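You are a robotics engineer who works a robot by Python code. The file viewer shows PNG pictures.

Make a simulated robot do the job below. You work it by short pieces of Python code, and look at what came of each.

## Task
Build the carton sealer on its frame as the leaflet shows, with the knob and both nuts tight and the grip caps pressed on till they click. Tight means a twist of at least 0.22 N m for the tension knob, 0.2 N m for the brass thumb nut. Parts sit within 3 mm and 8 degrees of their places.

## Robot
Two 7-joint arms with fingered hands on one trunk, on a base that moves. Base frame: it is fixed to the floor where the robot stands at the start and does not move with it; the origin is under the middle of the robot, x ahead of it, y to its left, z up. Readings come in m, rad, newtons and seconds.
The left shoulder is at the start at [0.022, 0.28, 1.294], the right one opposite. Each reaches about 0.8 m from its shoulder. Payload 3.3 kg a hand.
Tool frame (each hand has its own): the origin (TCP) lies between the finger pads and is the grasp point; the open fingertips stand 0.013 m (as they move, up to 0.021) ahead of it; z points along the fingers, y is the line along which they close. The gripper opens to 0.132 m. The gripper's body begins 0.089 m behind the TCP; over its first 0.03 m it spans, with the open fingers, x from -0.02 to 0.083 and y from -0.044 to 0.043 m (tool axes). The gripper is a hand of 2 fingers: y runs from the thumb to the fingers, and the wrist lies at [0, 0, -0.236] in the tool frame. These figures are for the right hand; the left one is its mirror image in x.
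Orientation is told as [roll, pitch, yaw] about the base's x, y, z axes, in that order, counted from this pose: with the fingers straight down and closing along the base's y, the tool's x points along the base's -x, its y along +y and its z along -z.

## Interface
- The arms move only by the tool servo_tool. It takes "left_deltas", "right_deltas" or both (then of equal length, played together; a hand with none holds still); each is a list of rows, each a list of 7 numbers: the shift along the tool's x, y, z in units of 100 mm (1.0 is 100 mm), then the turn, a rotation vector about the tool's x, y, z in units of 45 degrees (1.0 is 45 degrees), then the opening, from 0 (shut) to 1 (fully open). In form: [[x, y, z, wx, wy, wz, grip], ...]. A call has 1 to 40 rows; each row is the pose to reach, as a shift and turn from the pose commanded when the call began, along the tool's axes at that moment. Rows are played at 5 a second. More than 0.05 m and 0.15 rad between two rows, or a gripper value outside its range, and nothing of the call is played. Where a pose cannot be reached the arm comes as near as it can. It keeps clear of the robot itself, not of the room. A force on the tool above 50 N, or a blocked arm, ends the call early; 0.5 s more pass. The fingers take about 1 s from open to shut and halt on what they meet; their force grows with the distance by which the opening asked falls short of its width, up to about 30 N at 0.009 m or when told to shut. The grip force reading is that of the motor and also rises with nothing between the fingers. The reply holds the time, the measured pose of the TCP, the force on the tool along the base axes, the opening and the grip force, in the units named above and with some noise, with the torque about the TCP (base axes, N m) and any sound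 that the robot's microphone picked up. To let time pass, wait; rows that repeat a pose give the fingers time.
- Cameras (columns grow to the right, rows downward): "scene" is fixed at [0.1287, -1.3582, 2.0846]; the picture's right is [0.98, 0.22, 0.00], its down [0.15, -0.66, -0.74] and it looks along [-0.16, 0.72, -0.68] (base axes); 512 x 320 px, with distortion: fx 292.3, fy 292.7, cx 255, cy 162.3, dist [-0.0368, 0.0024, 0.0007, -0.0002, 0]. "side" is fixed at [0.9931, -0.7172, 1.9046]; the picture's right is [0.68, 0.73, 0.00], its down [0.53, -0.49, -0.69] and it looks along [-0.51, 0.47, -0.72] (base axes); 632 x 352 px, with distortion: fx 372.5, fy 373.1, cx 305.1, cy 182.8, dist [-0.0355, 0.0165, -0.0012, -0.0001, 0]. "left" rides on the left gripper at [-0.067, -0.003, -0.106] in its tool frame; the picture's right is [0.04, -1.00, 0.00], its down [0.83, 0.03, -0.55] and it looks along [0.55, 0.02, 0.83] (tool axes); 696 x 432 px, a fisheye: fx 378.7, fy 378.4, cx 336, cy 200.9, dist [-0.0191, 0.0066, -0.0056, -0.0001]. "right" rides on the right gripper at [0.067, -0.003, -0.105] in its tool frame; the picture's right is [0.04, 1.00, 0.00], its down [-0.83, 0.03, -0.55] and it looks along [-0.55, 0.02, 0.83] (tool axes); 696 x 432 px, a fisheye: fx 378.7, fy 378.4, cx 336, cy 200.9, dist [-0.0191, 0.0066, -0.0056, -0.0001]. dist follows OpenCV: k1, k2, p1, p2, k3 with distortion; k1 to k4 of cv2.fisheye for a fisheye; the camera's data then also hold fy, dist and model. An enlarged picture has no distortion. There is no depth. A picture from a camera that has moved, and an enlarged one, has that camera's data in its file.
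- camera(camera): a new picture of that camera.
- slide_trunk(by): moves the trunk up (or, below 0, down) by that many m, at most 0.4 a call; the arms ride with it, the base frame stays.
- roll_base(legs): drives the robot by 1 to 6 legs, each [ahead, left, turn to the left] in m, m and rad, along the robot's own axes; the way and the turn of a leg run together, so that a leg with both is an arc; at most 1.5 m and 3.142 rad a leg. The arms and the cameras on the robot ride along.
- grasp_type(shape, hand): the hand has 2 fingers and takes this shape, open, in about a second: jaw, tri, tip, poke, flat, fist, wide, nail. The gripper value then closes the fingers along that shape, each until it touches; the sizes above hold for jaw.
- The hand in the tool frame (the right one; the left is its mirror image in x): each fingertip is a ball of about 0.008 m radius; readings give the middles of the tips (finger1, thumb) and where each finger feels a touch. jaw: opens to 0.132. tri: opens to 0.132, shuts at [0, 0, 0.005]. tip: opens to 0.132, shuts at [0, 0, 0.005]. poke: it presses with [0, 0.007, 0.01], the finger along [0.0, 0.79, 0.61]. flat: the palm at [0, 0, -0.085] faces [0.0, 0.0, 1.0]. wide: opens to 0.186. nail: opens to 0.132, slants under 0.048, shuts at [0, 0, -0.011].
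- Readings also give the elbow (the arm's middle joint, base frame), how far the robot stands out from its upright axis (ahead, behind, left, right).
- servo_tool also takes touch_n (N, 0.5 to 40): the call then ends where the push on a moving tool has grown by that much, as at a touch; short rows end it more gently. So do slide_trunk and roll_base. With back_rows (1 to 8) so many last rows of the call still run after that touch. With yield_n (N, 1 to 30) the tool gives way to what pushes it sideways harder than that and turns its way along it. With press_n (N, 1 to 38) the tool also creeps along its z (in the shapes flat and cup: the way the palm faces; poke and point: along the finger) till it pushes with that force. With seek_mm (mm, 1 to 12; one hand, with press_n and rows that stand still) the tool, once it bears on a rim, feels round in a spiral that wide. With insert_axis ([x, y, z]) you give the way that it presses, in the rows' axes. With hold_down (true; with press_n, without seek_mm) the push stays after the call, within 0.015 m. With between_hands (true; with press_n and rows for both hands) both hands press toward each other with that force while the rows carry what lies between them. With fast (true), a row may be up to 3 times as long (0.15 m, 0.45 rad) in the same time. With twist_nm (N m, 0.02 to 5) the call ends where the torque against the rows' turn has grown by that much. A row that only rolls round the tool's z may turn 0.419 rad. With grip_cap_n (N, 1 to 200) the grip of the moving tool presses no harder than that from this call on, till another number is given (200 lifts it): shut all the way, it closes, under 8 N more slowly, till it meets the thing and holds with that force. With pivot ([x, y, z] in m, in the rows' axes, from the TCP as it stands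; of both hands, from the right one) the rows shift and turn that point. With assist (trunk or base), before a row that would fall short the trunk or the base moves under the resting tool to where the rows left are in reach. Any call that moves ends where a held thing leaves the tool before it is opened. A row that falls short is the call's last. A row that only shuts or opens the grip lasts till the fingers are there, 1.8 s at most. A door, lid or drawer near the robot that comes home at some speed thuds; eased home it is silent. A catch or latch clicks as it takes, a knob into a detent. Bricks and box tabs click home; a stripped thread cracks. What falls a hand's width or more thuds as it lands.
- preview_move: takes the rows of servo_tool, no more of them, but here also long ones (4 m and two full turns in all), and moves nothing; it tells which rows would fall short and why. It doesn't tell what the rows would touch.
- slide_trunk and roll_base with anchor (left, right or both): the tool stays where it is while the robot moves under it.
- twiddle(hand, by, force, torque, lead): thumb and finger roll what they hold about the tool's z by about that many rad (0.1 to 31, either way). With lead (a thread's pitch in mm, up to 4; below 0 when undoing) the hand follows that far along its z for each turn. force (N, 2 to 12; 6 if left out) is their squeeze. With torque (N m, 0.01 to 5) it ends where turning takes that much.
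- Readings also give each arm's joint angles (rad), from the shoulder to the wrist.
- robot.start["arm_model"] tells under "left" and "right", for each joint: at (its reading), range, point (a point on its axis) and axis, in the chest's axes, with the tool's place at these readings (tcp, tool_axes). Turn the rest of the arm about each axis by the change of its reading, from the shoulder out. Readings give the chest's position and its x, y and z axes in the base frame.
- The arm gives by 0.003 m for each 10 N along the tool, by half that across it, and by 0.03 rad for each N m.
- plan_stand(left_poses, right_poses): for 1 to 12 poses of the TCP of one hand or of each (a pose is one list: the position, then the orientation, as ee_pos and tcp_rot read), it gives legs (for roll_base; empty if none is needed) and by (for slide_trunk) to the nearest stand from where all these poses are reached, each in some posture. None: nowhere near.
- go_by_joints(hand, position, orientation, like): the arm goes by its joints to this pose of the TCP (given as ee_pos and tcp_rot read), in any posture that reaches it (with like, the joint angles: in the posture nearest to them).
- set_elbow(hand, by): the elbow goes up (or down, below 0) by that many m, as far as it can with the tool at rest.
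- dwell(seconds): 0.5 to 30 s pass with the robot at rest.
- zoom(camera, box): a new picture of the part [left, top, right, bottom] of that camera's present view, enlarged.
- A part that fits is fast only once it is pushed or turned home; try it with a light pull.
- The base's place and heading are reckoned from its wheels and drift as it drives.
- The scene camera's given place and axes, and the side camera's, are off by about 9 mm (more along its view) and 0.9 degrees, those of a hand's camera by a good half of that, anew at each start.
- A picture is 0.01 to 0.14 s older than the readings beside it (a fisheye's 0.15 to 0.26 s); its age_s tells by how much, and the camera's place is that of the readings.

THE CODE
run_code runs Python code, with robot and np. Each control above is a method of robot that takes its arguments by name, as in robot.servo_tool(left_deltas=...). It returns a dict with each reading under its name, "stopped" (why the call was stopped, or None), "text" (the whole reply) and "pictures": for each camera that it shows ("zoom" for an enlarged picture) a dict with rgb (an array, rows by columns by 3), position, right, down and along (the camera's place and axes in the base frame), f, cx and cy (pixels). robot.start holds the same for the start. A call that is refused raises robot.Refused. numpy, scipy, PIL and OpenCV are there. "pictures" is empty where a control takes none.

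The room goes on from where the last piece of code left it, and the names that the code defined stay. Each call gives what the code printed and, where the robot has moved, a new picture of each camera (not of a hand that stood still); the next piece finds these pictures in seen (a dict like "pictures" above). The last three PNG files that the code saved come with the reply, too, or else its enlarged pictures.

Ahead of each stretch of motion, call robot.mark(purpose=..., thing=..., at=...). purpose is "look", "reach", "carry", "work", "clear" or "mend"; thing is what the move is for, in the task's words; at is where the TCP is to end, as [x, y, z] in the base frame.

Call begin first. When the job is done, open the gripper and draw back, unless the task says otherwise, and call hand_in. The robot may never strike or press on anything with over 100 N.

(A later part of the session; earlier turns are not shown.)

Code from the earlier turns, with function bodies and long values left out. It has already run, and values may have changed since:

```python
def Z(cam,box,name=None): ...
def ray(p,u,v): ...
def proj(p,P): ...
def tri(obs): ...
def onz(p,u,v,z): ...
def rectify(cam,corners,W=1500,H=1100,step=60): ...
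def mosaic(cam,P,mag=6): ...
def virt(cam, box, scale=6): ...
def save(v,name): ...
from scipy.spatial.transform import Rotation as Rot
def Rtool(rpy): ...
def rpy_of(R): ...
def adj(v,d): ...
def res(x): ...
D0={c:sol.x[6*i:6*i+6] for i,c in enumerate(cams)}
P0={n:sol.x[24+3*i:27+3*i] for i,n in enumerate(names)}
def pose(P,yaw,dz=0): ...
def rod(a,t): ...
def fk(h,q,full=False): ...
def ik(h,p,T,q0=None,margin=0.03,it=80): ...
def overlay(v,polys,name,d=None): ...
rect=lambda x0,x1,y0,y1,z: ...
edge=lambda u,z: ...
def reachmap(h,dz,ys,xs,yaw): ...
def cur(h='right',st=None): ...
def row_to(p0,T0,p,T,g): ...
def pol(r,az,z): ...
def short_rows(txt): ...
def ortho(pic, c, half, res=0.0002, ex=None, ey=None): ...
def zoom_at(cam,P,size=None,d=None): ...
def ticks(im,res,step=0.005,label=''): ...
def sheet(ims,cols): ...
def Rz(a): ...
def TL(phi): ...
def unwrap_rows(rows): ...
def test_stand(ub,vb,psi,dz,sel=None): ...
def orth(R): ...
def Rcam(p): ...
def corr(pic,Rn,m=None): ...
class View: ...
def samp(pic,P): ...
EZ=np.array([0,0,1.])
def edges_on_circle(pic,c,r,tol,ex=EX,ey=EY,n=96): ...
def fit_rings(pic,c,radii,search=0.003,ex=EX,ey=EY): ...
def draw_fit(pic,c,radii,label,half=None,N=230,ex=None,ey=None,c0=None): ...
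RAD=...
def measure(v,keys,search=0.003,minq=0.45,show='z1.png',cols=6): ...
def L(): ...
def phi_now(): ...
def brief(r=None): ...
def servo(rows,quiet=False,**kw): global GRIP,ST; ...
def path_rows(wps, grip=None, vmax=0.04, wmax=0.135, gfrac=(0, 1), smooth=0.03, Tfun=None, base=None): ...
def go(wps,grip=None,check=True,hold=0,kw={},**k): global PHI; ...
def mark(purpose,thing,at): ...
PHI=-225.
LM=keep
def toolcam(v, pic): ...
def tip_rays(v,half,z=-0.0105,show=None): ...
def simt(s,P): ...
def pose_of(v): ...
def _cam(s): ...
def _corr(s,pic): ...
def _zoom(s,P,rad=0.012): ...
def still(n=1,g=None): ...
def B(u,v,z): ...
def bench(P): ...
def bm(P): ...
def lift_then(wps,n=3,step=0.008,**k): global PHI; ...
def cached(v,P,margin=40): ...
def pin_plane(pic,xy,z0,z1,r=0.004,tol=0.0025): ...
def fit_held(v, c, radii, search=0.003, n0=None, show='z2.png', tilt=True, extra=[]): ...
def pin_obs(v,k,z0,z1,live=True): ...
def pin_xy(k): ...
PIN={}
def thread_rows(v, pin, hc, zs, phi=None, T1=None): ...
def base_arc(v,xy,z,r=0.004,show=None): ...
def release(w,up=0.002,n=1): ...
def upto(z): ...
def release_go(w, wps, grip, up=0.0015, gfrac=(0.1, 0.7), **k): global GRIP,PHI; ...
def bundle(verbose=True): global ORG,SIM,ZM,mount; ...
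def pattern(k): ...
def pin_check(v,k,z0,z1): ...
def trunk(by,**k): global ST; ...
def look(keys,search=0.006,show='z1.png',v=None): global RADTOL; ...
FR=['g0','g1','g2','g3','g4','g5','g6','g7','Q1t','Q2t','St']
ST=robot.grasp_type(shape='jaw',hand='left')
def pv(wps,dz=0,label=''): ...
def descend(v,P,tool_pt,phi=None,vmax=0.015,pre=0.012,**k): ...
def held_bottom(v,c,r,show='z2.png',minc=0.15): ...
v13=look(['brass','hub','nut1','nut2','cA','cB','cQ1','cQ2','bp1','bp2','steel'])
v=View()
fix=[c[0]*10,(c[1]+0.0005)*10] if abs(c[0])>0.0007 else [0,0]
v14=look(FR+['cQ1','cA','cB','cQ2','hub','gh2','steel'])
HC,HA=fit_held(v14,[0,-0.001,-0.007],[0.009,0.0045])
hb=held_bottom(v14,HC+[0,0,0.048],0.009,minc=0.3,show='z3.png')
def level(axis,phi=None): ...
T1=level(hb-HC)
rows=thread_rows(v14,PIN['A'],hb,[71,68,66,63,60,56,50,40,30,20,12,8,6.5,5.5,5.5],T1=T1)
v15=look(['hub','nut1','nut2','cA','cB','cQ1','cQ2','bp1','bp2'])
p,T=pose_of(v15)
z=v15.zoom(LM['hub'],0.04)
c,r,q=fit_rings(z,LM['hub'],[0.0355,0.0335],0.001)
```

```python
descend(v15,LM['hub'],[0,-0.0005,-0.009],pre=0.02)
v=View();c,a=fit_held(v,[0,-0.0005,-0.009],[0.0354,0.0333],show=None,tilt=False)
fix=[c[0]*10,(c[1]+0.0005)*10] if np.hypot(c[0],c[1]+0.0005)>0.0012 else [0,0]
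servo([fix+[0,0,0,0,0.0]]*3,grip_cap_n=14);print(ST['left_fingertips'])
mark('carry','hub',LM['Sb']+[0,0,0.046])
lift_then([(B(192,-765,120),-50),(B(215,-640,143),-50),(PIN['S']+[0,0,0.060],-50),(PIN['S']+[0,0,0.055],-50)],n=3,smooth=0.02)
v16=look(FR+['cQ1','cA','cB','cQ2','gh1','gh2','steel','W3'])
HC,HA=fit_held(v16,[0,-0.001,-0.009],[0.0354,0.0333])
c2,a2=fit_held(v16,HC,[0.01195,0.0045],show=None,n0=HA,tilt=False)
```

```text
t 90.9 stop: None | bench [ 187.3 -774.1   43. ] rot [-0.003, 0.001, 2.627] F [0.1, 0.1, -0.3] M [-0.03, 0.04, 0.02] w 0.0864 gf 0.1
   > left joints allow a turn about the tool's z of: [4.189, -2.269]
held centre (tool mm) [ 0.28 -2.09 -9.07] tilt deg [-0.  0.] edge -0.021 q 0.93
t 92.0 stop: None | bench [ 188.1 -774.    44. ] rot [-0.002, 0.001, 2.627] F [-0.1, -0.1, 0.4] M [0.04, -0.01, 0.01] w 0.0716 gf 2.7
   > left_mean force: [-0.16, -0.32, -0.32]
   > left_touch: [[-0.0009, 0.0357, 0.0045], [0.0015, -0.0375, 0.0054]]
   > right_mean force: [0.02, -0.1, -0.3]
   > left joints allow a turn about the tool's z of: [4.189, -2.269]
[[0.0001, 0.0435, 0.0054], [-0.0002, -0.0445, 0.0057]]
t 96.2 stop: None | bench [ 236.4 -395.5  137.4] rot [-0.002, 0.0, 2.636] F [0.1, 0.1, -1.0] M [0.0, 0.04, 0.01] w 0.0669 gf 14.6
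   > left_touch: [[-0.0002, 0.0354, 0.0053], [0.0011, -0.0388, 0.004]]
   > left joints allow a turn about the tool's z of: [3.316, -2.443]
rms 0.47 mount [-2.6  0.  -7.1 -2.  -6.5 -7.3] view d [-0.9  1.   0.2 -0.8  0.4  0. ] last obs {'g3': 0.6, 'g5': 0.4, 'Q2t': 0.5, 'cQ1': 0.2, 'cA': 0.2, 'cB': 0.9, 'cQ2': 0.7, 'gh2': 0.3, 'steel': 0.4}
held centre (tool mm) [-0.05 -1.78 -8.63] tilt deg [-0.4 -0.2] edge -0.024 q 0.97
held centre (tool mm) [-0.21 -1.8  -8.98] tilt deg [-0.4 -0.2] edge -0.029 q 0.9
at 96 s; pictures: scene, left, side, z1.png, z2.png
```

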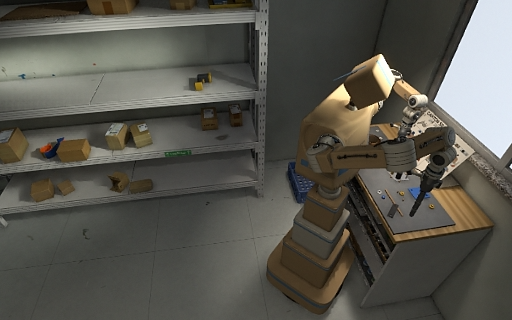

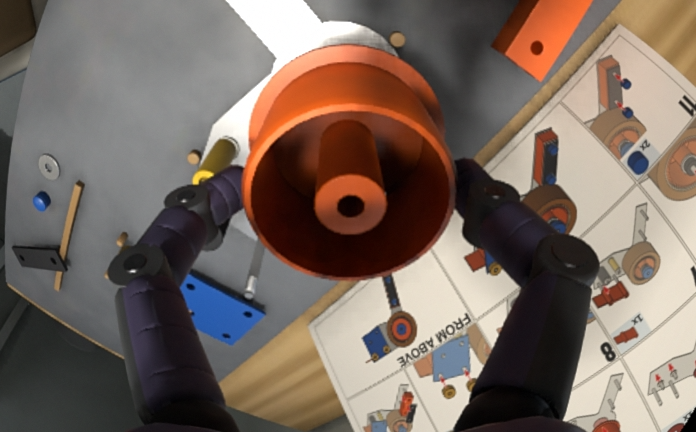

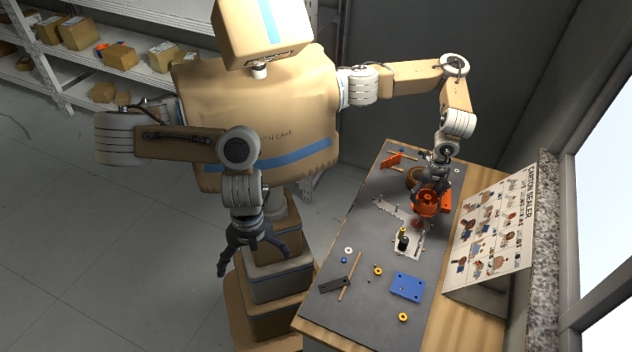

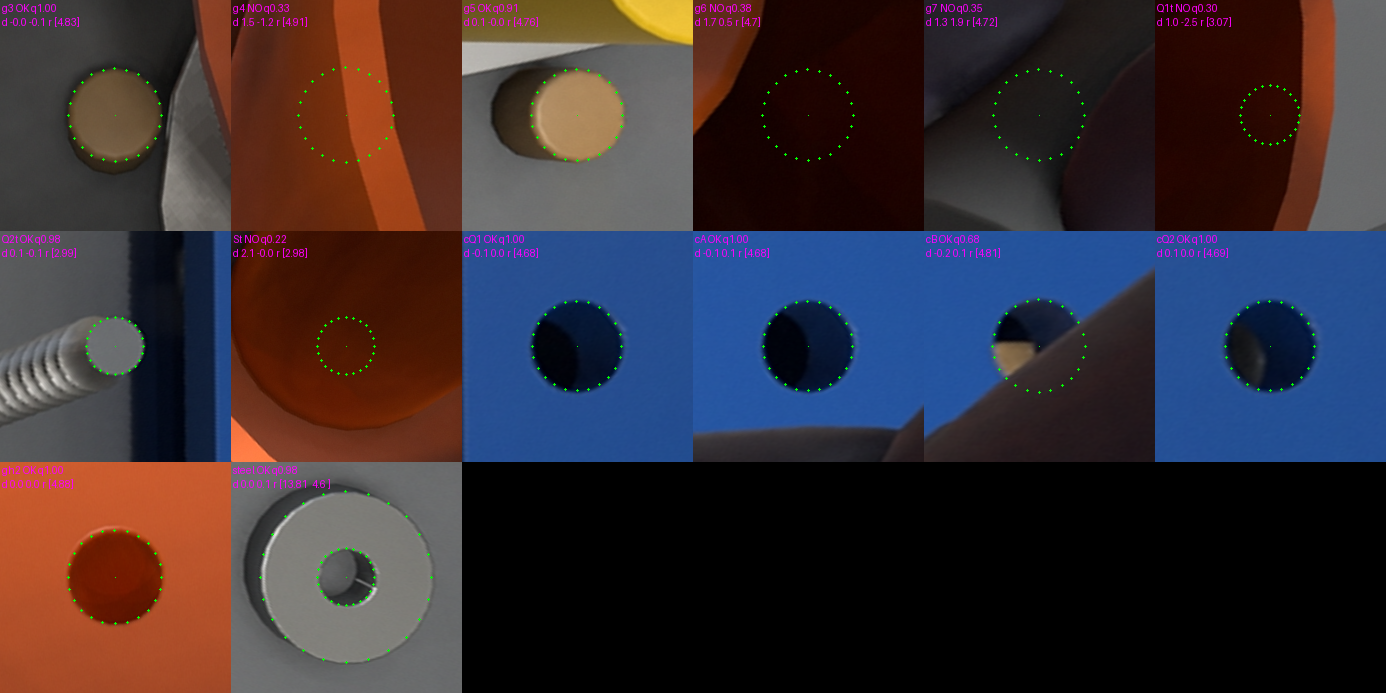

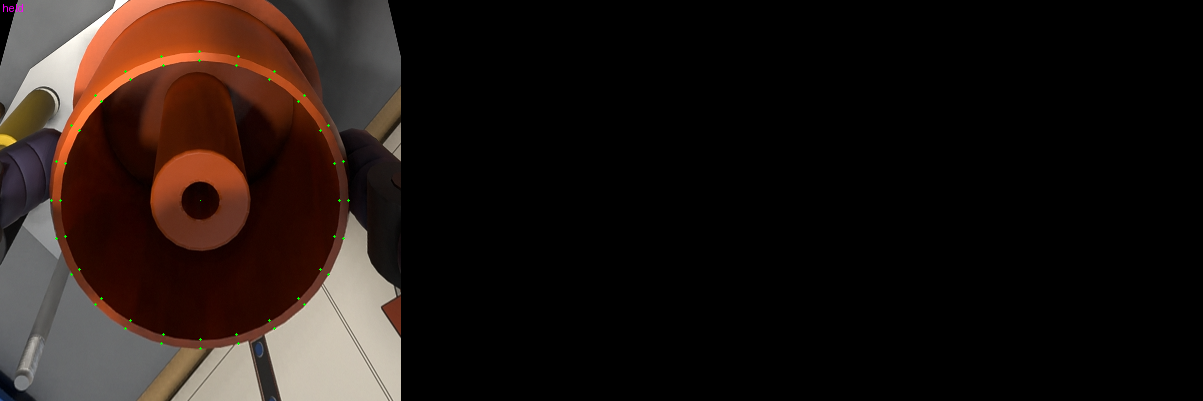

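```python
ax=Rot.from_rotvec([HA[0],HA[1],0]).as_matrix()[:,2]
HC=(HC+c2)/2;hb=HC+ax*0.0523
rows=thread_rows(v16,PIN['S'],hb,[90,87,85,82,79,75,70,60,50,40,30,20,12,8,6.5,5.5,5.5],T1=level(ax))
servo(rows,touch_n=3)
```

```text
now off (u,v,z) [ 1.7   4.49 10.06]
t 97.9 stop: stopped in row 6 (left hand): the force on the tool changed by as much as was asked; the commanded pose now lies on the row's line, as far along as the tool got | bench [ 233.6 -400.1  126.3] rot [-0.005, 0.005, 2.626] F [-0.8, 0.7, 0.1] M [-0.01, 0.01, -0.03] w 0.0669 gf 13.8
   > left_touch: [[0.0004, 0.0353, 0.005], [0.0011, -0.0375, 0.0041]]
   > left joints allow a turn about the tool's z of: [3.491, -2.443]
   > stopped in row 6 (left hand): the force on the tool changed by as much as was asked; the commanded pose now lies on the row's line, as far along as the tool got
at 98 s; pictures: scene, left, side
```

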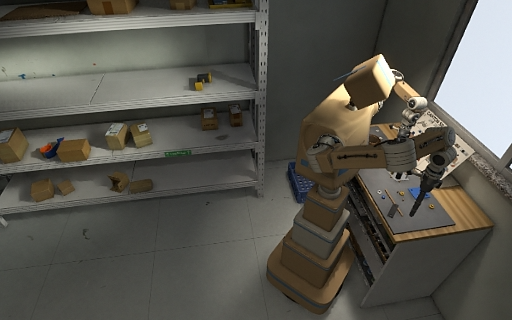

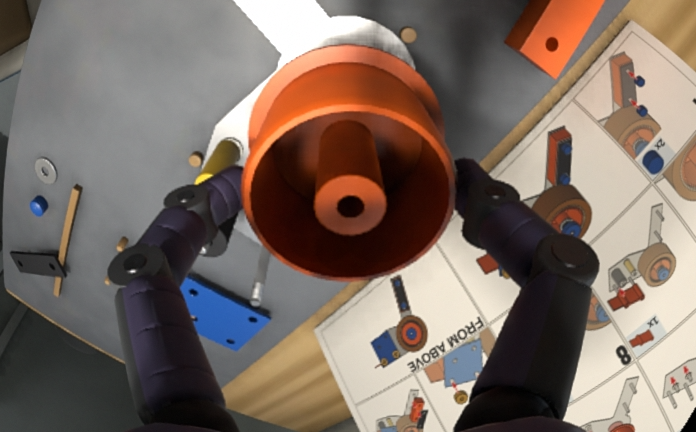

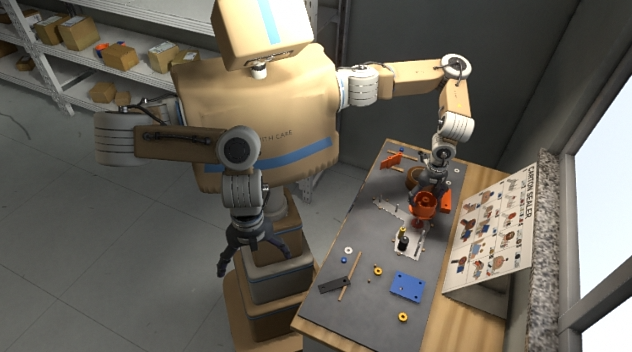

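```python
v17=look(FR+['cQ1','cA','cB','cQ2','gh1','gh2','steel','W3'])
HC,HA=fit_held(v17,HC,[0.0354,0.0333],show=None)
c2,a2=fit_held(v17,HC,[0.01195,0.0045],show=None,n0=HA,tilt=False)
ax=Rot.from_rotvec([HA[0],HA[1],0]).as_matrix()[:,2]
HC=(HC+c2)/2;hb=HC+ax*0.0523
p,T=pose_of(v17);print((bench(p+T@hb)-bench(PIN['S']))*1000, 'axis',T@ax)
pz=zoom_at('side',P0['St']-[0,0,0.01],size=60,d=D0['side']);save(pz,'z2.png')
```

```text
rms 0.47 mount [-2.6  0.  -7.  -2.  -6.6 -7.3] view d [ 0.1 -1.5  0.7  0.   0.2  1. ] last obs {'g3': 0.1, 'g5': 0.3, 'Q2t': 0.4, 'cQ1': 0.1, 'cA': 0.6, 'cB': 0.4, 'cQ2': 0.3, 'gh2': 0.3, 'steel': 0.5}
held centre (tool mm) [ 0.05 -1.68 -8.8 ] tilt deg [-0.5 -0.2] edge -0.024 q 0.98
held centre (tool mm) [-0.04 -1.71 -9.04] tilt deg [-0.5 -0.2] edge -0.028 q 0.88
[-0.3447 -2.3806 -0.0954] axis [-0.0013 -0.0048 -1.    ]
at 98 s; pictures: z1.png, z2.png
```

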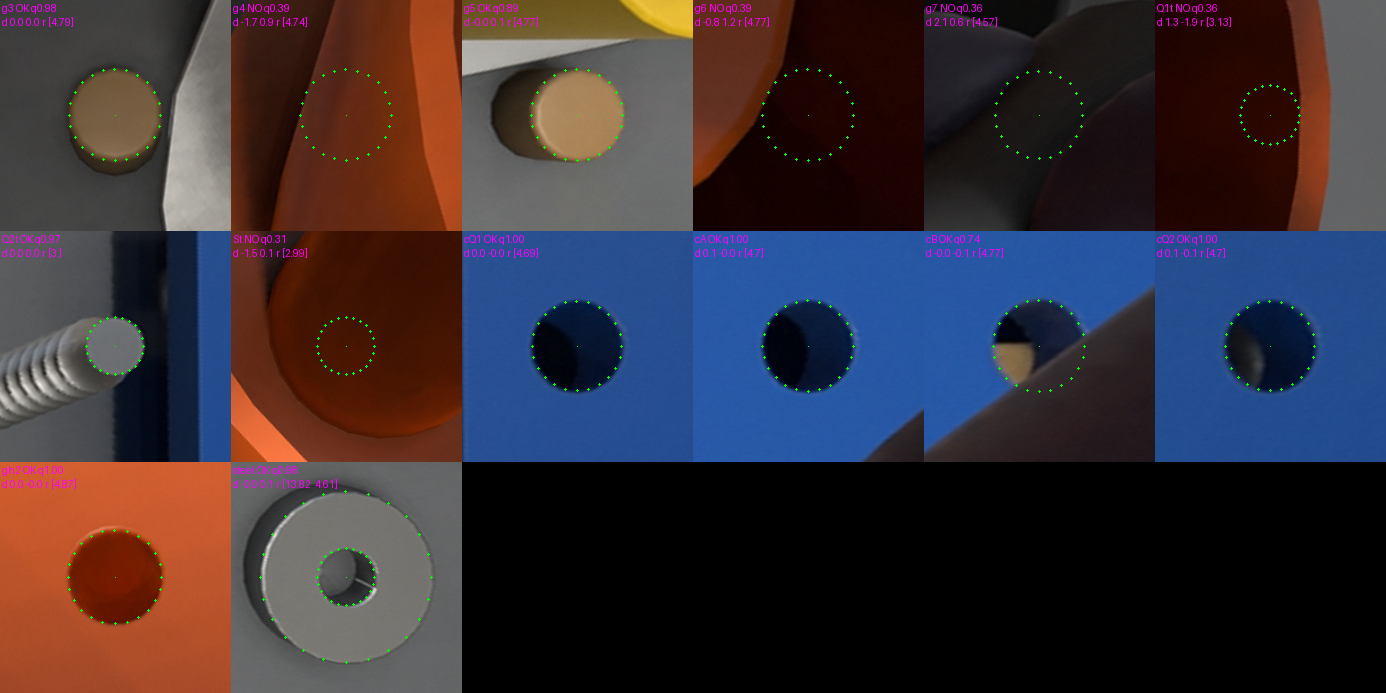

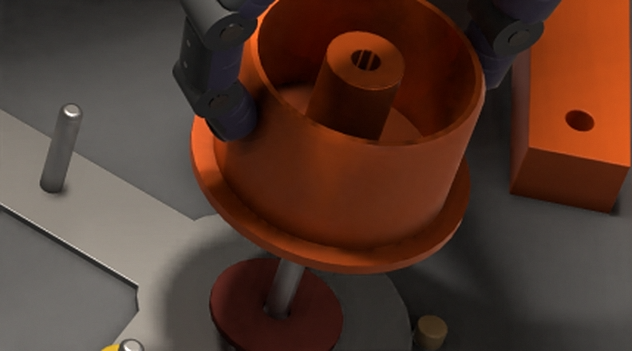

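```python
rows=thread_rows(v17,PIN['S'],hb,[84,83.5,82,80,77,73,68,60,50,40,30,20,12,8,6.5,5.5,5.5],T1=pose_of(v17)[1])
servo(rows,touch_n=4)
```

```text
now off (u,v,z) [-0.34 -2.38 -0.1 ]
t 102.9 stop: stopped in row 17 (left hand): the force on the tool changed by as much as was asked; the commanded pose now lies on the row's line, as far along as the tool got | bench [ 234.5 -398.7   48.8] rot [-0.005, 0.005, 2.626] F [-1.1, 1.2, 0.0] M [0.04, 0.02, -0.01] w 0.0669 gf 14.5
   > left_touch: [[-0.0002, 0.0354, 0.0045], [0.0014, -0.0392, 0.0041]]
   > left joints allow a turn about the tool's z of: [3.316, -2.618]
   > stopped in row 17 (left hand): the force on the tool changed by as much as was asked; the commanded pose now lies on the row's line, as far along as the tool got
at 103 s; pictures: scene, left, side
```

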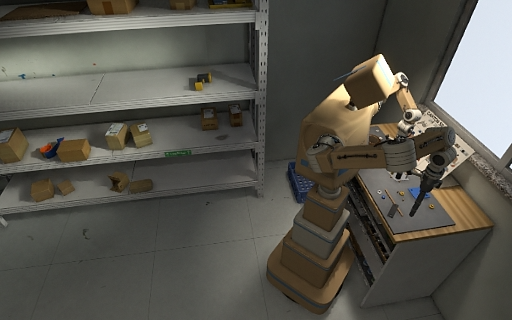

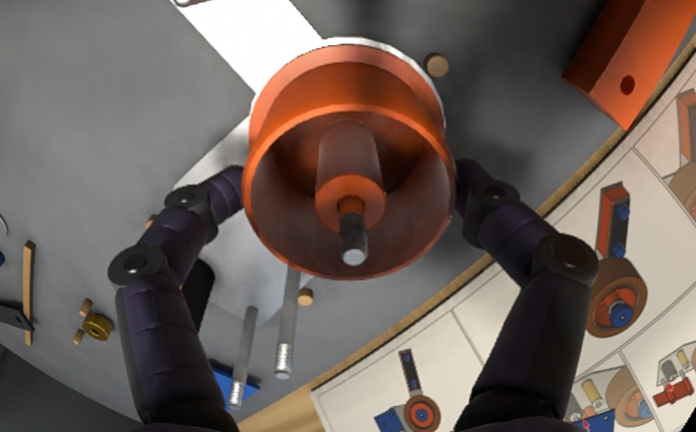

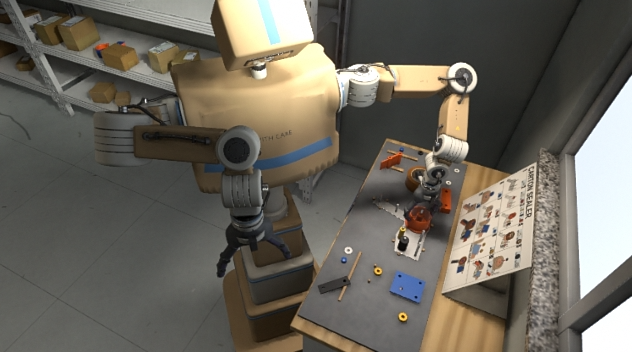

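```python
mark('clear','hub',upto(105))
release(0.084,0.0)
go([(upto(106),-50)],grip=0.1/0.132,gfrac=(0.5,1))
mark('reach','white washer',LM['W3'])
ST=robot.grasp_type(shape='nail',hand='left');GRIP=1.0
print(bm(LM['W3']),bm(LM['W4']))
for dz in(0,-0.04): pv([(B(290,-250,100),10),(B(297,-145,40),45),(B(297,-145,0),45),(B(297,-145,90),45),(B(200,-484,95),-45),(B(300,-200,95),10),(B(314,-60,40),30),(B(314,-60,-3),30)],dz)
go([(B(275,-290,106),-5),(B(297,-150,70),45),(LM['W3']+[0,0,0.018],45)],grip=0.030/0.132,gfrac=(0,0.7),hold=1)
v18=look(['W3','W4','gh1','gh2','knob','tape','rubber'])
p,T=pose_of(v18);print(T.T@(LM['W3']-p)*1000)
```

```text
t 105.1 stop: None | bench [ 235.4 -399.9  106.4] rot [-0.007, 0.0, 2.628] F [0.6, 0.0, 0.3] M [0.01, 0.0, 0.02] w 0.0965 gf 0.1
   > left joints allow a turn about the tool's z of: [3.316, -2.443]
[ 297.3 -141.9    2.5] [313.8 -57.2   2.6]
 0 [1, 2, 3, 4, 6, 7, 8, 9] every row is in reach
 -0.04 [1, 2, 3, 4, 6, 7, 8, 9] every row is in reach
t 110.0 stop: None | bench [ 294.1 -142.    16.3] rot [-0.002, -0.003, -1.993] F [0.2, -0.1, 0.0] M [-0.03, 0.01, 0.0] w 0.0311 gf 0.1
   > left joints allow a turn about the tool's z of: [4.363, -1.745]
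rms 0.47 mount [-2.5 -0.  -7.3 -2.1 -6.4 -7.3] view d [-0.3 -1.   0.6 -0.5  0.8 -0. ] last obs {'W3': 0.4, 'W4': 0.4, 'gh1': 0.2, 'knob': 0.6}
[ 0.7973  1.1983 14.9863]
at 110 s; pictures: scene, left, side, z1.png
```

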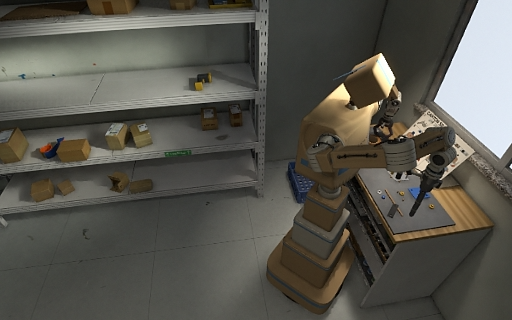

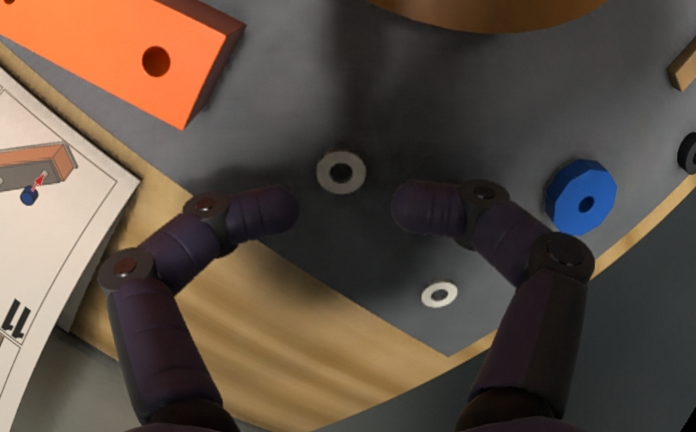

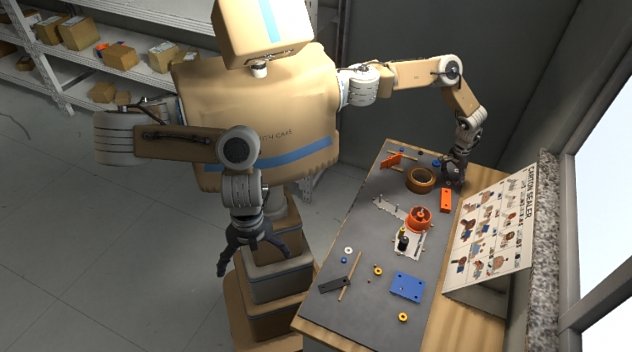

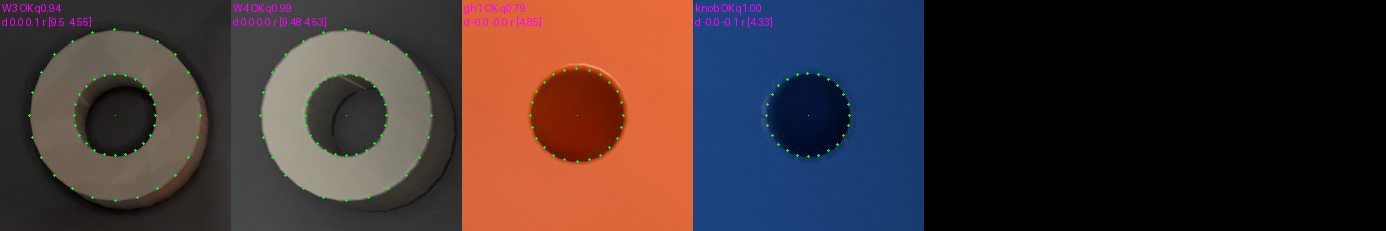

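```python
def nail_pick(v,P,radii,ztop=-0.0012,cap=5):
    tg=np.asarray(P)-TL(PHI)@np.array([0,-0.0008,ztop])
    go([(tg,PHI)],base=pose_of(v),vmax=0.008,hold=1)
    w=View();c,a=fit_held(w,[0,-0.0008,ztop],radii,show=None,tilt=False)
    fix=[c[0]*10,(c[1]+0.0008)*10] if np.hypot(c[0],0.5*(c[1]+0.0008))>0.0008 else [0,0]
    servo([fix+[0,0,0,0,GRIP]]*4,press_n=3)
    if 'left_touch' not in ST['text']: servo(still(2),press_n=3)
    servo(still(2,0.0),press_n=3,grip_cap_n=cap)
nail_pick(v18,LM['W3'],[0.0095,0.00455])
mark('carry','white washer',PIN['A']-[0,0,0.01])
lift_then([(B(297,-150,90),43),(B(275,-330,106),-10),(B(205,-470,102),-45),(PIN['A']+[0,0,0.011],-45)],smooth=0.02)
v19=look(FR+['cQ1','cA','cB','cQ2','gh2','steel'])
HC,HA=fit_held(v19,[0,-0.001,-0.004],[0.0095,0.00455])
```

```text
t 111.4 stop: None | bench [ 298.6 -143.2    1.3] rot [-0.002, -0.003, -1.993] F [0.2, 0.3, 0.3] M [0.0, 0.01, -0.03] w 0.0311 gf 0.0
   > left joints allow a turn about the tool's z of: [4.363, -1.571]
held centre (tool mm) [-1.22 -0.57 -1.3 ] tilt deg [-0.  0.] edge 0.007 q 0.99
t 112.4 stop: None | bench [ 297.3 -142.9   -2.7] rot [-0.002, -0.003, -1.993] F [-0.3, -0.5, 0.4] M [0.03, -0.01, -0.02] w 0.0311 gf 0.1
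   > left_mean force: [0.13, -0.33, -0.21]
   > right_mean force: [0.04, 0.16, -0.13]
   > left joints allow a turn about the tool's z of: [4.363, -1.571]
t 113.1 stop: None | bench [ 298.  -143.5   -3. ] rot [-0.002, -0.002, -1.993] F [1.7, 0.7, 3.9] M [-0.01, 0.0, 0.04] w 0.0318 gf 0.2
   > left_mean force: [0.04, 0.65, 1.5]
   > left_touch: [[0.0008, 0.0183, -0.0032], [0.0001, -0.0229, -0.0032]]
   > right_mean force: [-0.16, 0.08, -0.11]
   > left joints allow a turn about the tool's z of: [4.363, -1.396]
t 114.0 stop: None | bench [ 295.8 -141.3   -2.3] rot [0.002, 0.0, -1.999] F [-0.3, 0.2, 1.5] M [0.0, -0.01, 0.0] w 0.0164 gf 0.1
   > left_mean force: [-0.72, 0.49, 2.41]
   > left_touch: [-, [-0.0004, -0.0175, -0.004]]
   > right_mean force: [-0.04, -0.08, 0.39]
   > left joints allow a turn about the tool's z of: [4.363, -1.396]
t 118.2 stop: None | bench [ 202.2 -485.9   72.4] rot [-0.002, -0.002, 2.721] F [0.0, -0.3, 0.1] M [0.02, 0.01, -0.03] w 0.0 gf 5.0
   > left joints allow a turn about the tool's z of: [3.84, -2.094]
rms 0.48 mount [-2.5 -0.  -7.4 -2.1 -6.3 -7.4] view d [-0.3  1.5  2.2 -0.4  0.3  2.3] last obs {'g5': 0.3, 'Q1t': 0.3, 'Q2t': 0.3, 'St': 0.3, 'cQ1': 0.1, 'cA': 0.3, 'cB': 0.2, 'cQ2': 0.3, 'steel': 0.4}
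held centre (tool mm) [5.21 2.66 6.47] tilt deg [ 3.9 13.2] edge 0.009 q 0.19
at 118 s; pictures: scene, left, side, z1.png, z2.png
```

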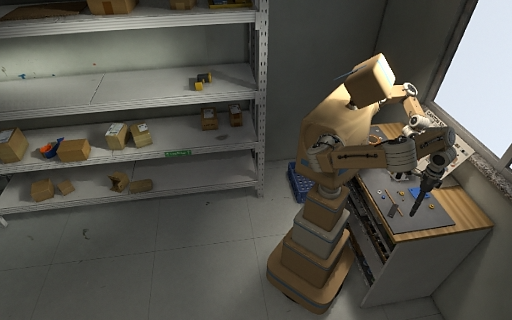

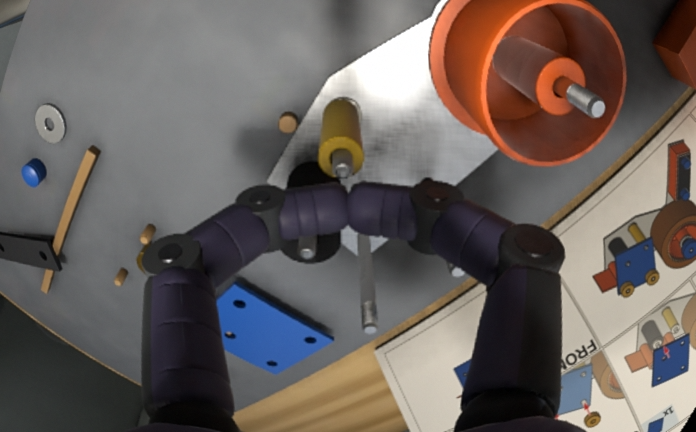

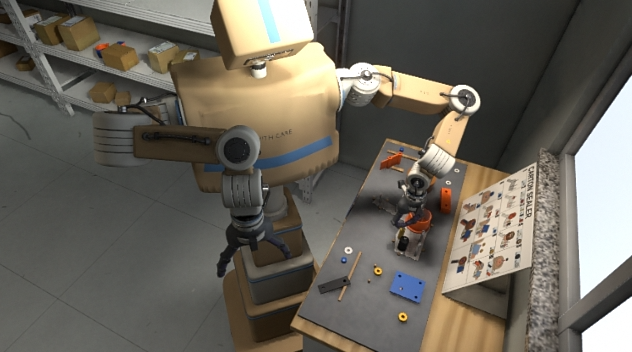

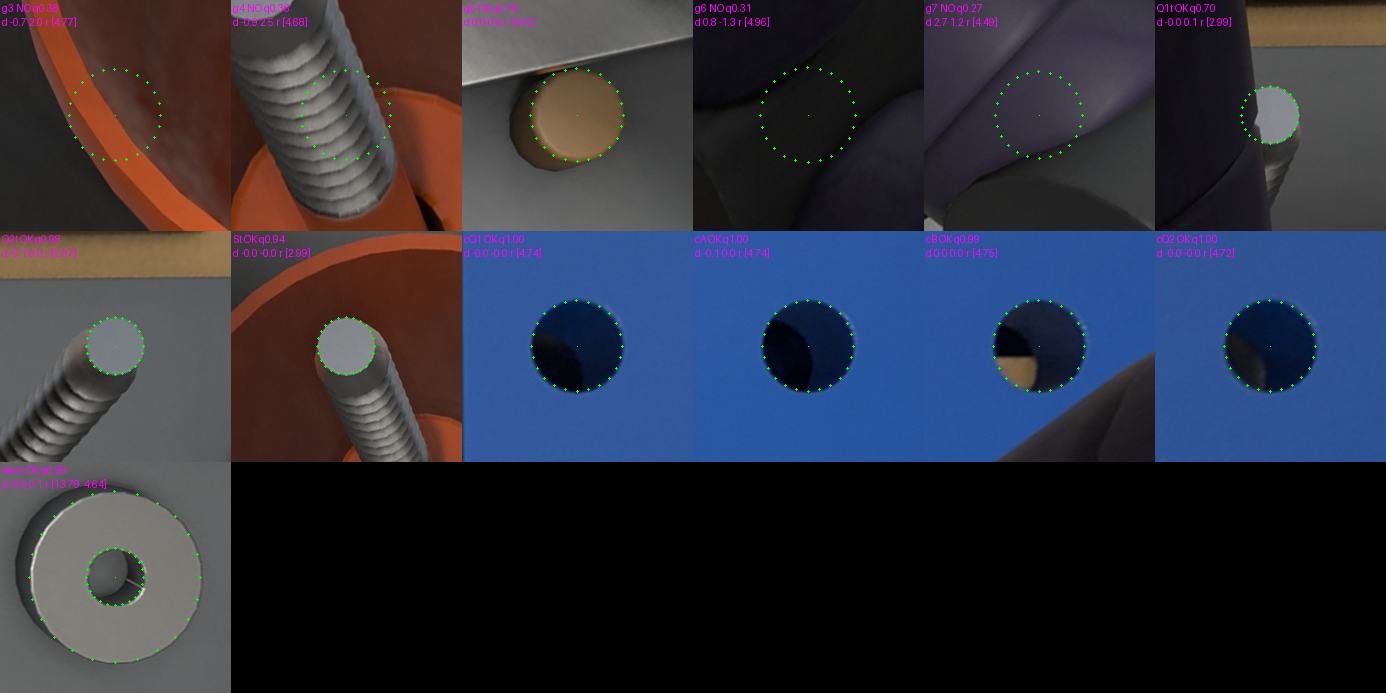

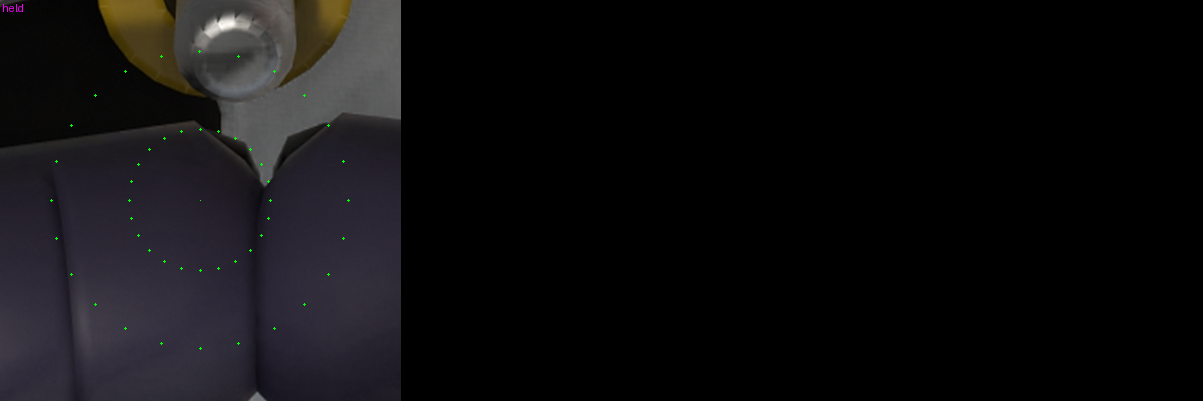

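```python
vv=virt('side',[400,140,480,230],9);save(vv,'z1.png')
pz=zoom_at('side',P0['W3'],d=D0['side'])
for k in('W3','W4'):
    c,r,q=fit_rings(pz,P0[k],RAD[k],0.008);print(k,(c-P0[k])*1000,r,q)
```

```text
W3 [-0.4602  0.0529  0.    ] [0.0096 0.0044] 1.0
W4 [0.4577 0.5699 0.    ] [0.0096 0.0044] 1.0
at 118 s; pictures: z1.png
```

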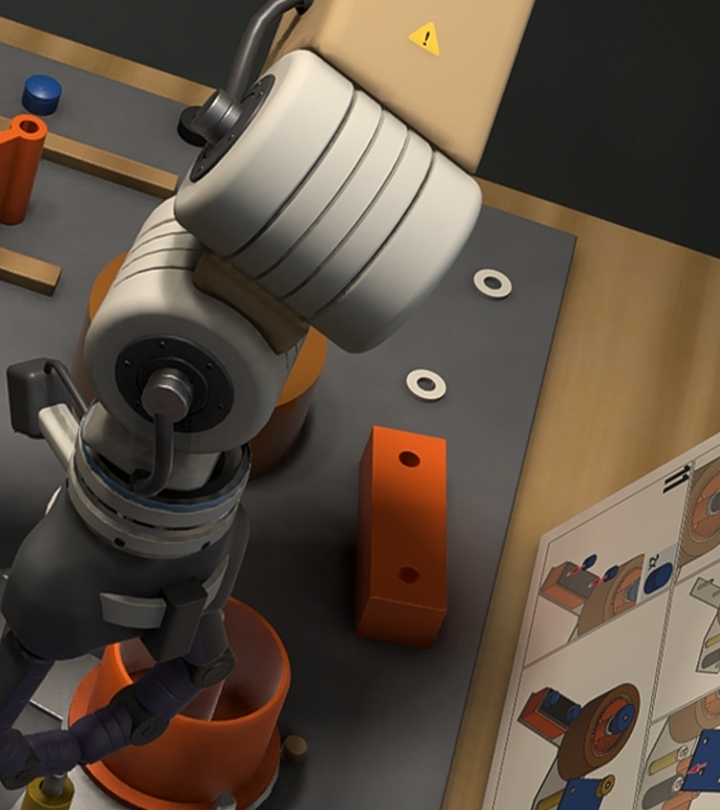

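```python
def shut(cap,need=None,**kw):
    need=need or cap*0.75
    servo(still(3,0.0),grip_cap_n=cap,**kw)
    for i in range(3):
        if ST['left_grip_force']>=need: break
        servo(still(2,0.0),**kw)
    assert ST['left_grip_force']>=min(need,4) and ST['left_grip_width']>0.001,'no hold'
def nail_pick(v,P,radii,ztop=-0.0025,cap=5):
    tg=np.asarray(P)-TL(PHI)@np.array([0,-0.0008,ztop])
    go([(tg,PHI)],base=pose_of(v),vmax=0.008,hold=1)
    w=View();c,a=fit_held(w,[0,-0.0008,ztop],radii,show=None,tilt=False)
    fix=[c[0]*10,(c[1]+0.0008)*10] if np.hypot(c[0],0.5*(c[1]+0.0008))>0.0008 else [0,0]
    servo([fix+[0,0,0,0,GRIP]]*4,press_n=3)
    if 'left_touch' not in ST['text']: servo(still(2),press_n=3)
    shut(cap,press_n=3)
mark('mend','white washer',LM['W3'])
go([(upto(104),-45),(B(275,-300,106),-5),(B(297,-150,70),45),(LM['W3']+[0,0,0.018],45)],grip=0.029/0.132,gfrac=(0.1,0.7),hold=1)
v20=look(['W3','W4','gh1','knob'])
nail_pick(v20,LM['W3'],[0.0095,0.00455])
save(Z('left',[280,140,410,270]),'z1.png')
```

```text
t 121.9 stop: None | bench [ 296.9 -141.5   21.8] rot [0.0, -0.002, -2.003] F [0.4, -0.2, -0.3] M [-0.03, -0.02, 0.0] w 0.0274 gf 0.0
   > left joints allow a turn about the tool's z of: [4.363, -1.745]
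rms 0.49 mount [-2.5 -0.  -7.3 -2.1 -6.2 -7.4] view d [ 0.1  0.3 -0.6 -0.7  0.4  0.8] last obs {'W3': 3.0, 'W4': 1.0, 'gh1': 0.1, 'knob': 0.4}
t 123.5 stop: None | bench [ 297.4 -142.9   -0.7] rot [0.003, 0.003, -1.994] F [0.1, -0.1, 0.3] M [0.01, 0.03, -0.01] w 0.0274 gf 0.0
   > left joints allow a turn about the tool's z of: [4.363, -1.571]
held centre (tool mm) [-0.16 -2.08 -2.88] tilt deg [0. 0.] edge 0.01 q 0.99
t 124.6 stop: None | bench [ 298.2 -143.5   -2.3] rot [0.003, 0.003, -1.994] F [-0.6, -0.3, 3.3] M [-0.01, 0.0, 0.04] w 0.0276 gf 0.1
   > left_mean force: [0.15, -0.39, 0.66]
   > left_touch: [[-0.0008, 0.0176, -0.0032], [0.0, -0.0229, -0.003]]
   > right_mean force: [-0.16, -0.2, 0.1]
   > left joints allow a turn about the tool's z of: [4.363, -1.396]
t 125.9 stop: None | bench [ 298.8 -143.4   -2.7] rot [0.005, 0.003, -1.994] F [1.1, -0.2, 4.1] M [-0.02, 0.0, 0.02] w 0.0137 gf 5.5
   > left_mean force: [-0.3, 0.21, 3.52]
   > left_touch: [[-0.0006, 0.0094, -0.006], [0.0001, -0.0106, -0.0059]]
   > right_mean force: [0.09, 0.15, -0.19]
   > left joints allow a turn about the tool's z of: [4.363, -1.396]
at 126 s; pictures: scene, left, side, z1.png
```

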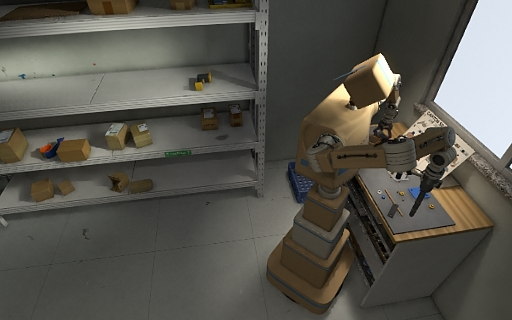

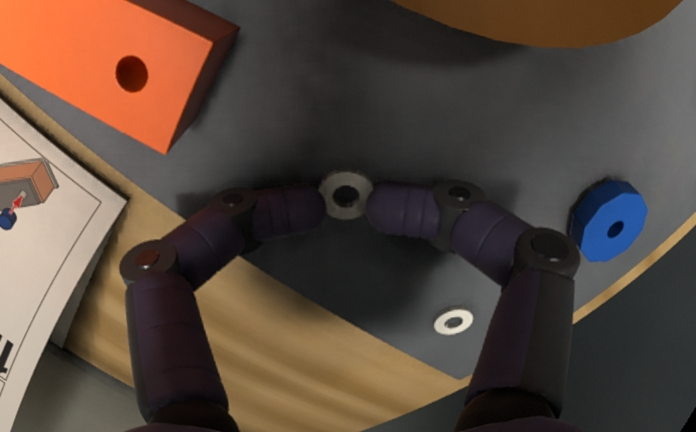

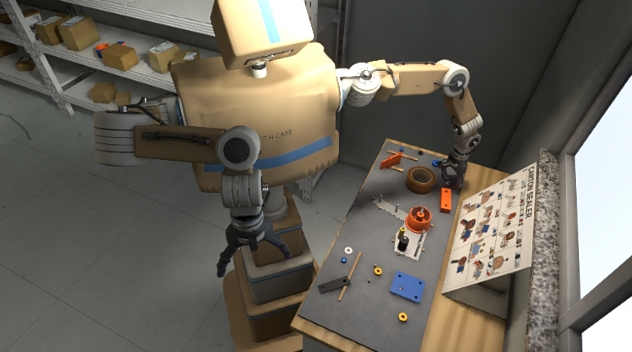

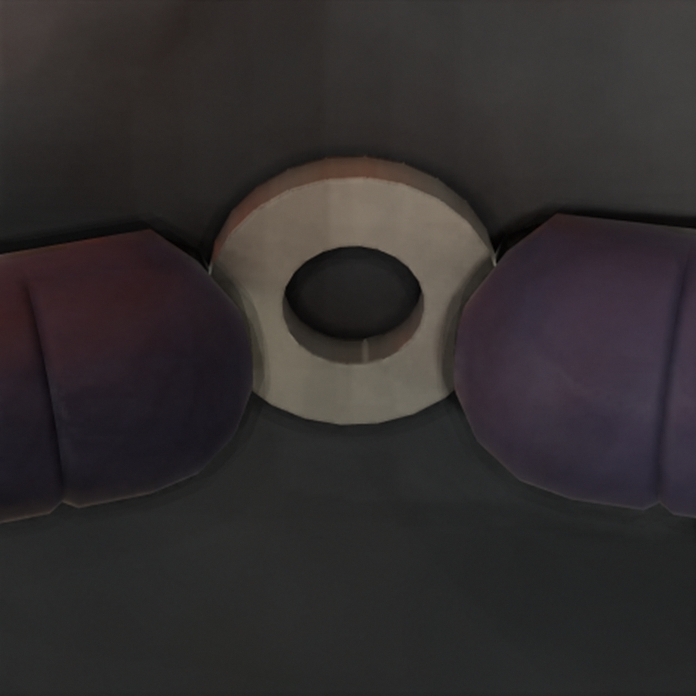

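```python
v20.obs.pop('W3')
mark('carry','white washer',PIN['A']-[0,0,0.01])
lift_then([(B(297,-150,90),43),(B(275,-330,106),-10),(B(205,-470,102),-45),(PIN['A']+[0,0,0.011],-45)],smooth=0.02)
assert 'left_touch' in ST['text']
KA=FR+['cQ1','cA','cB','cQ2','gh2','steel']
v21=look(KA)
HC,HA=fit_held(v21,[0,-0.001,-0.005],[0.0095,0.00455])
def offs(v,pin,hc):
    p,T=pose_of(v);return (bench(p+T@hc)-bench(pin))*1000
def line_up(v,pin,hb,keys,T1=None,gap=2.5):
    zt=bm(pin)[2]
    servo(thread_rows(v,pin,hb,[zt+gap+2,zt+gap,zt+gap],T1=T1))
    w=look(keys,search=0.004);print('left over',np.round(offs(w,pin,hb),2));return w
if np.abs(np.degrees(HA)).max()<5:
    hb=HC+[0,0,0.003];v22=line_up(v21,PIN['A'],hb,KA)
```

```text
t 130.1 stop: None | bench [ 197.7 -483.4   74.5] rot [-0.001, -0.003, 2.716] F [0.0, 0.5, -0.7] M [-0.01, 0.0, -0.02] w 0.0118 gf 4.6
   > left_touch: [[-0.0011, 0.0077, -0.0042], [-0.0014, -0.0106, -0.0039]]
   > left joints allow a turn about the tool's z of: [3.84, -2.094]
rms 0.48 mount [-2.5 -0.  -7.3 -2.1 -6.3 -7.3] view d [ 0.3  0.   2.4 -0.5  1.3 -0.2] last obs {'g5': 0.2, 'Q1t': 0.2, 'Q2t': 0.2, 'St': 0.3, 'cQ1': 0.4, 'cA': 0.3, 'cB': 0.1, 'cQ2': 0.2, 'steel': 0.5}
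held centre (tool mm) [-1.12 -1.1  -4.52] tilt deg [-1.3 -1.6] edge 0.016 q 0.78
now off (u,v,z) [-0.18  1.7  14.52]
t 130.8 stop: None | bench [ 199.7 -485.5   62.3] rot [0.001, -0.003, 2.716] F [0.3, -0.8, 1.2] M [0.02, -0.02, 0.0] w 0.0118 gf 4.6
   > left_touch: [[-0.0006, 0.0076, -0.0043], [-0.0014, -0.0095, -0.0036]]
   > left joints allow a turn about the tool's z of: [3.84, -2.094]
rms 0.48 mount [-2.5 -0.  -7.4 -2.1 -6.2 -7.4] view d [-1.1  0.8 -0.2  1.6 -0.   0.5] last obs {'g5': 0.5, 'Q1t': 0.3, 'Q2t': 0.1, 'St': 0.1, 'cQ1': 0.6, 'cA': 0.1, 'cB': 0.3, 'cQ2': 0.4, 'steel': 0.3}
left over [ 0.41 -0.7   1.26]
at 131 s; pictures: scene, left, side, z2.png, z1.png
```

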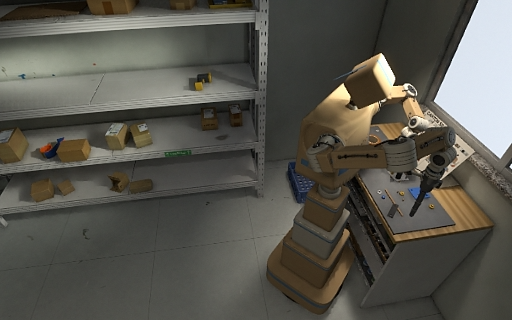

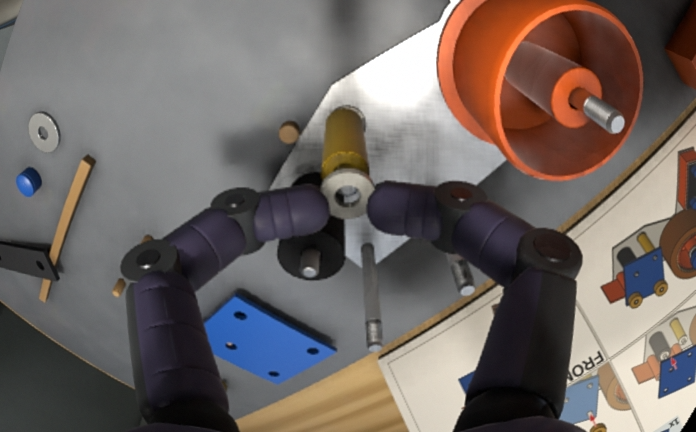

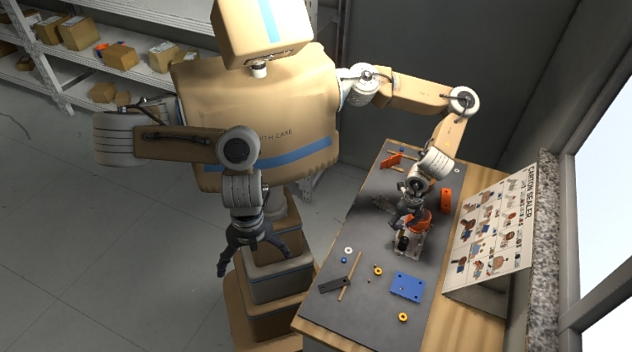

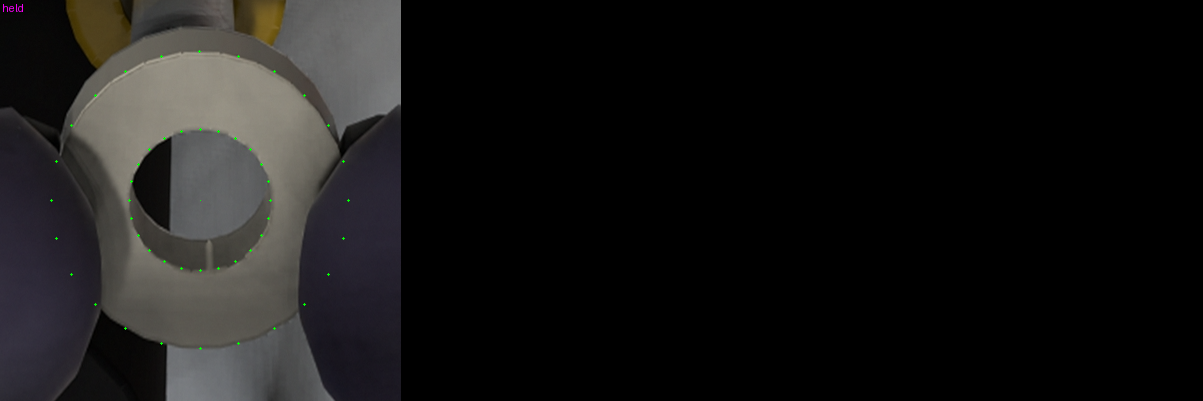

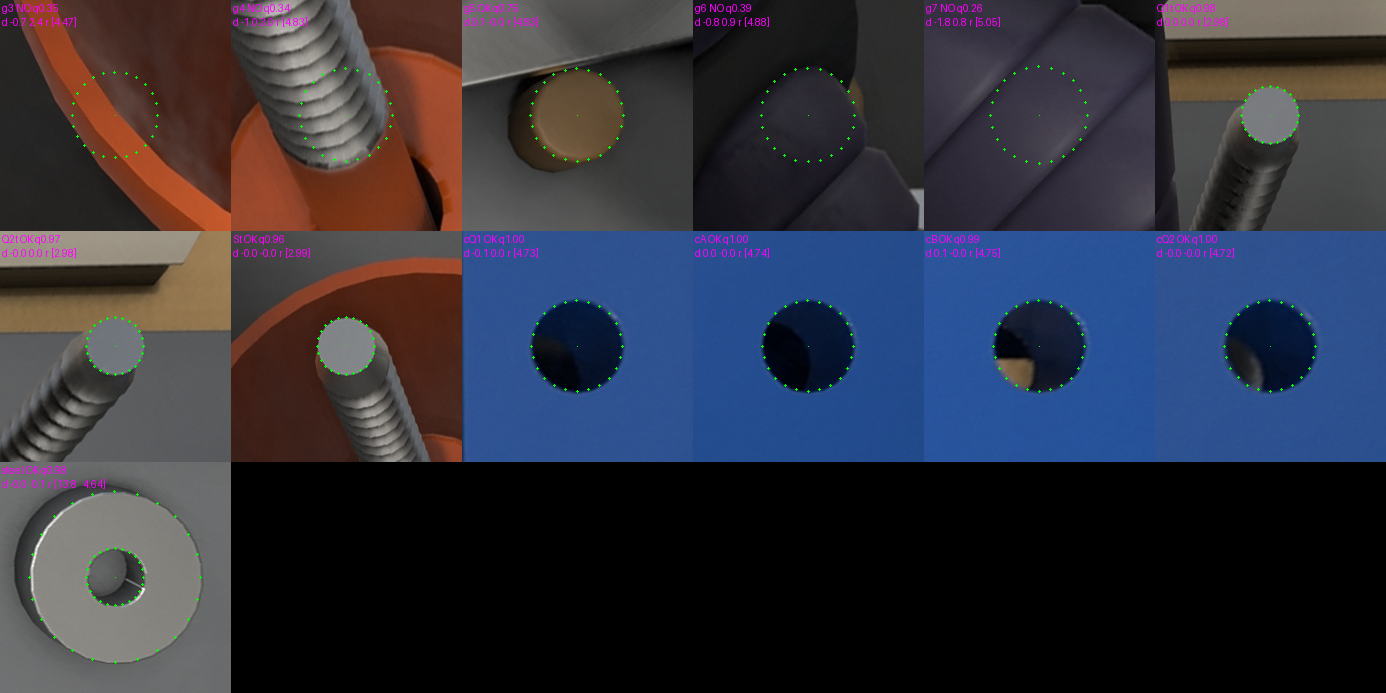

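```python
servo(thread_rows(v22,PIN['A'],hb,[64.5,62,59,56,54.5,54.5],T1=pose_of(v22)[1]),touch_n=2.5)
save(Z('left',[280,130,410,260]),'z1.png')
```

```text
now off (u,v,z) [ 0.41 -0.66  1.17]
t 132.6 stop: None | bench [ 200.3 -484.8   52.4] rot [0.001, -0.003, 2.716] F [0.6, 0.7, 1.0] M [-0.02, -0.03, -0.01] w 0.0119 gf 5.0
   > left_touch: [[-0.0009, 0.0082, -0.004], [-0.0011, -0.01, -0.0039]]
   > left joints allow a turn about the tool's z of: [3.665, -2.094]
at 133 s; pictures: scene, left, side, z1.png
```

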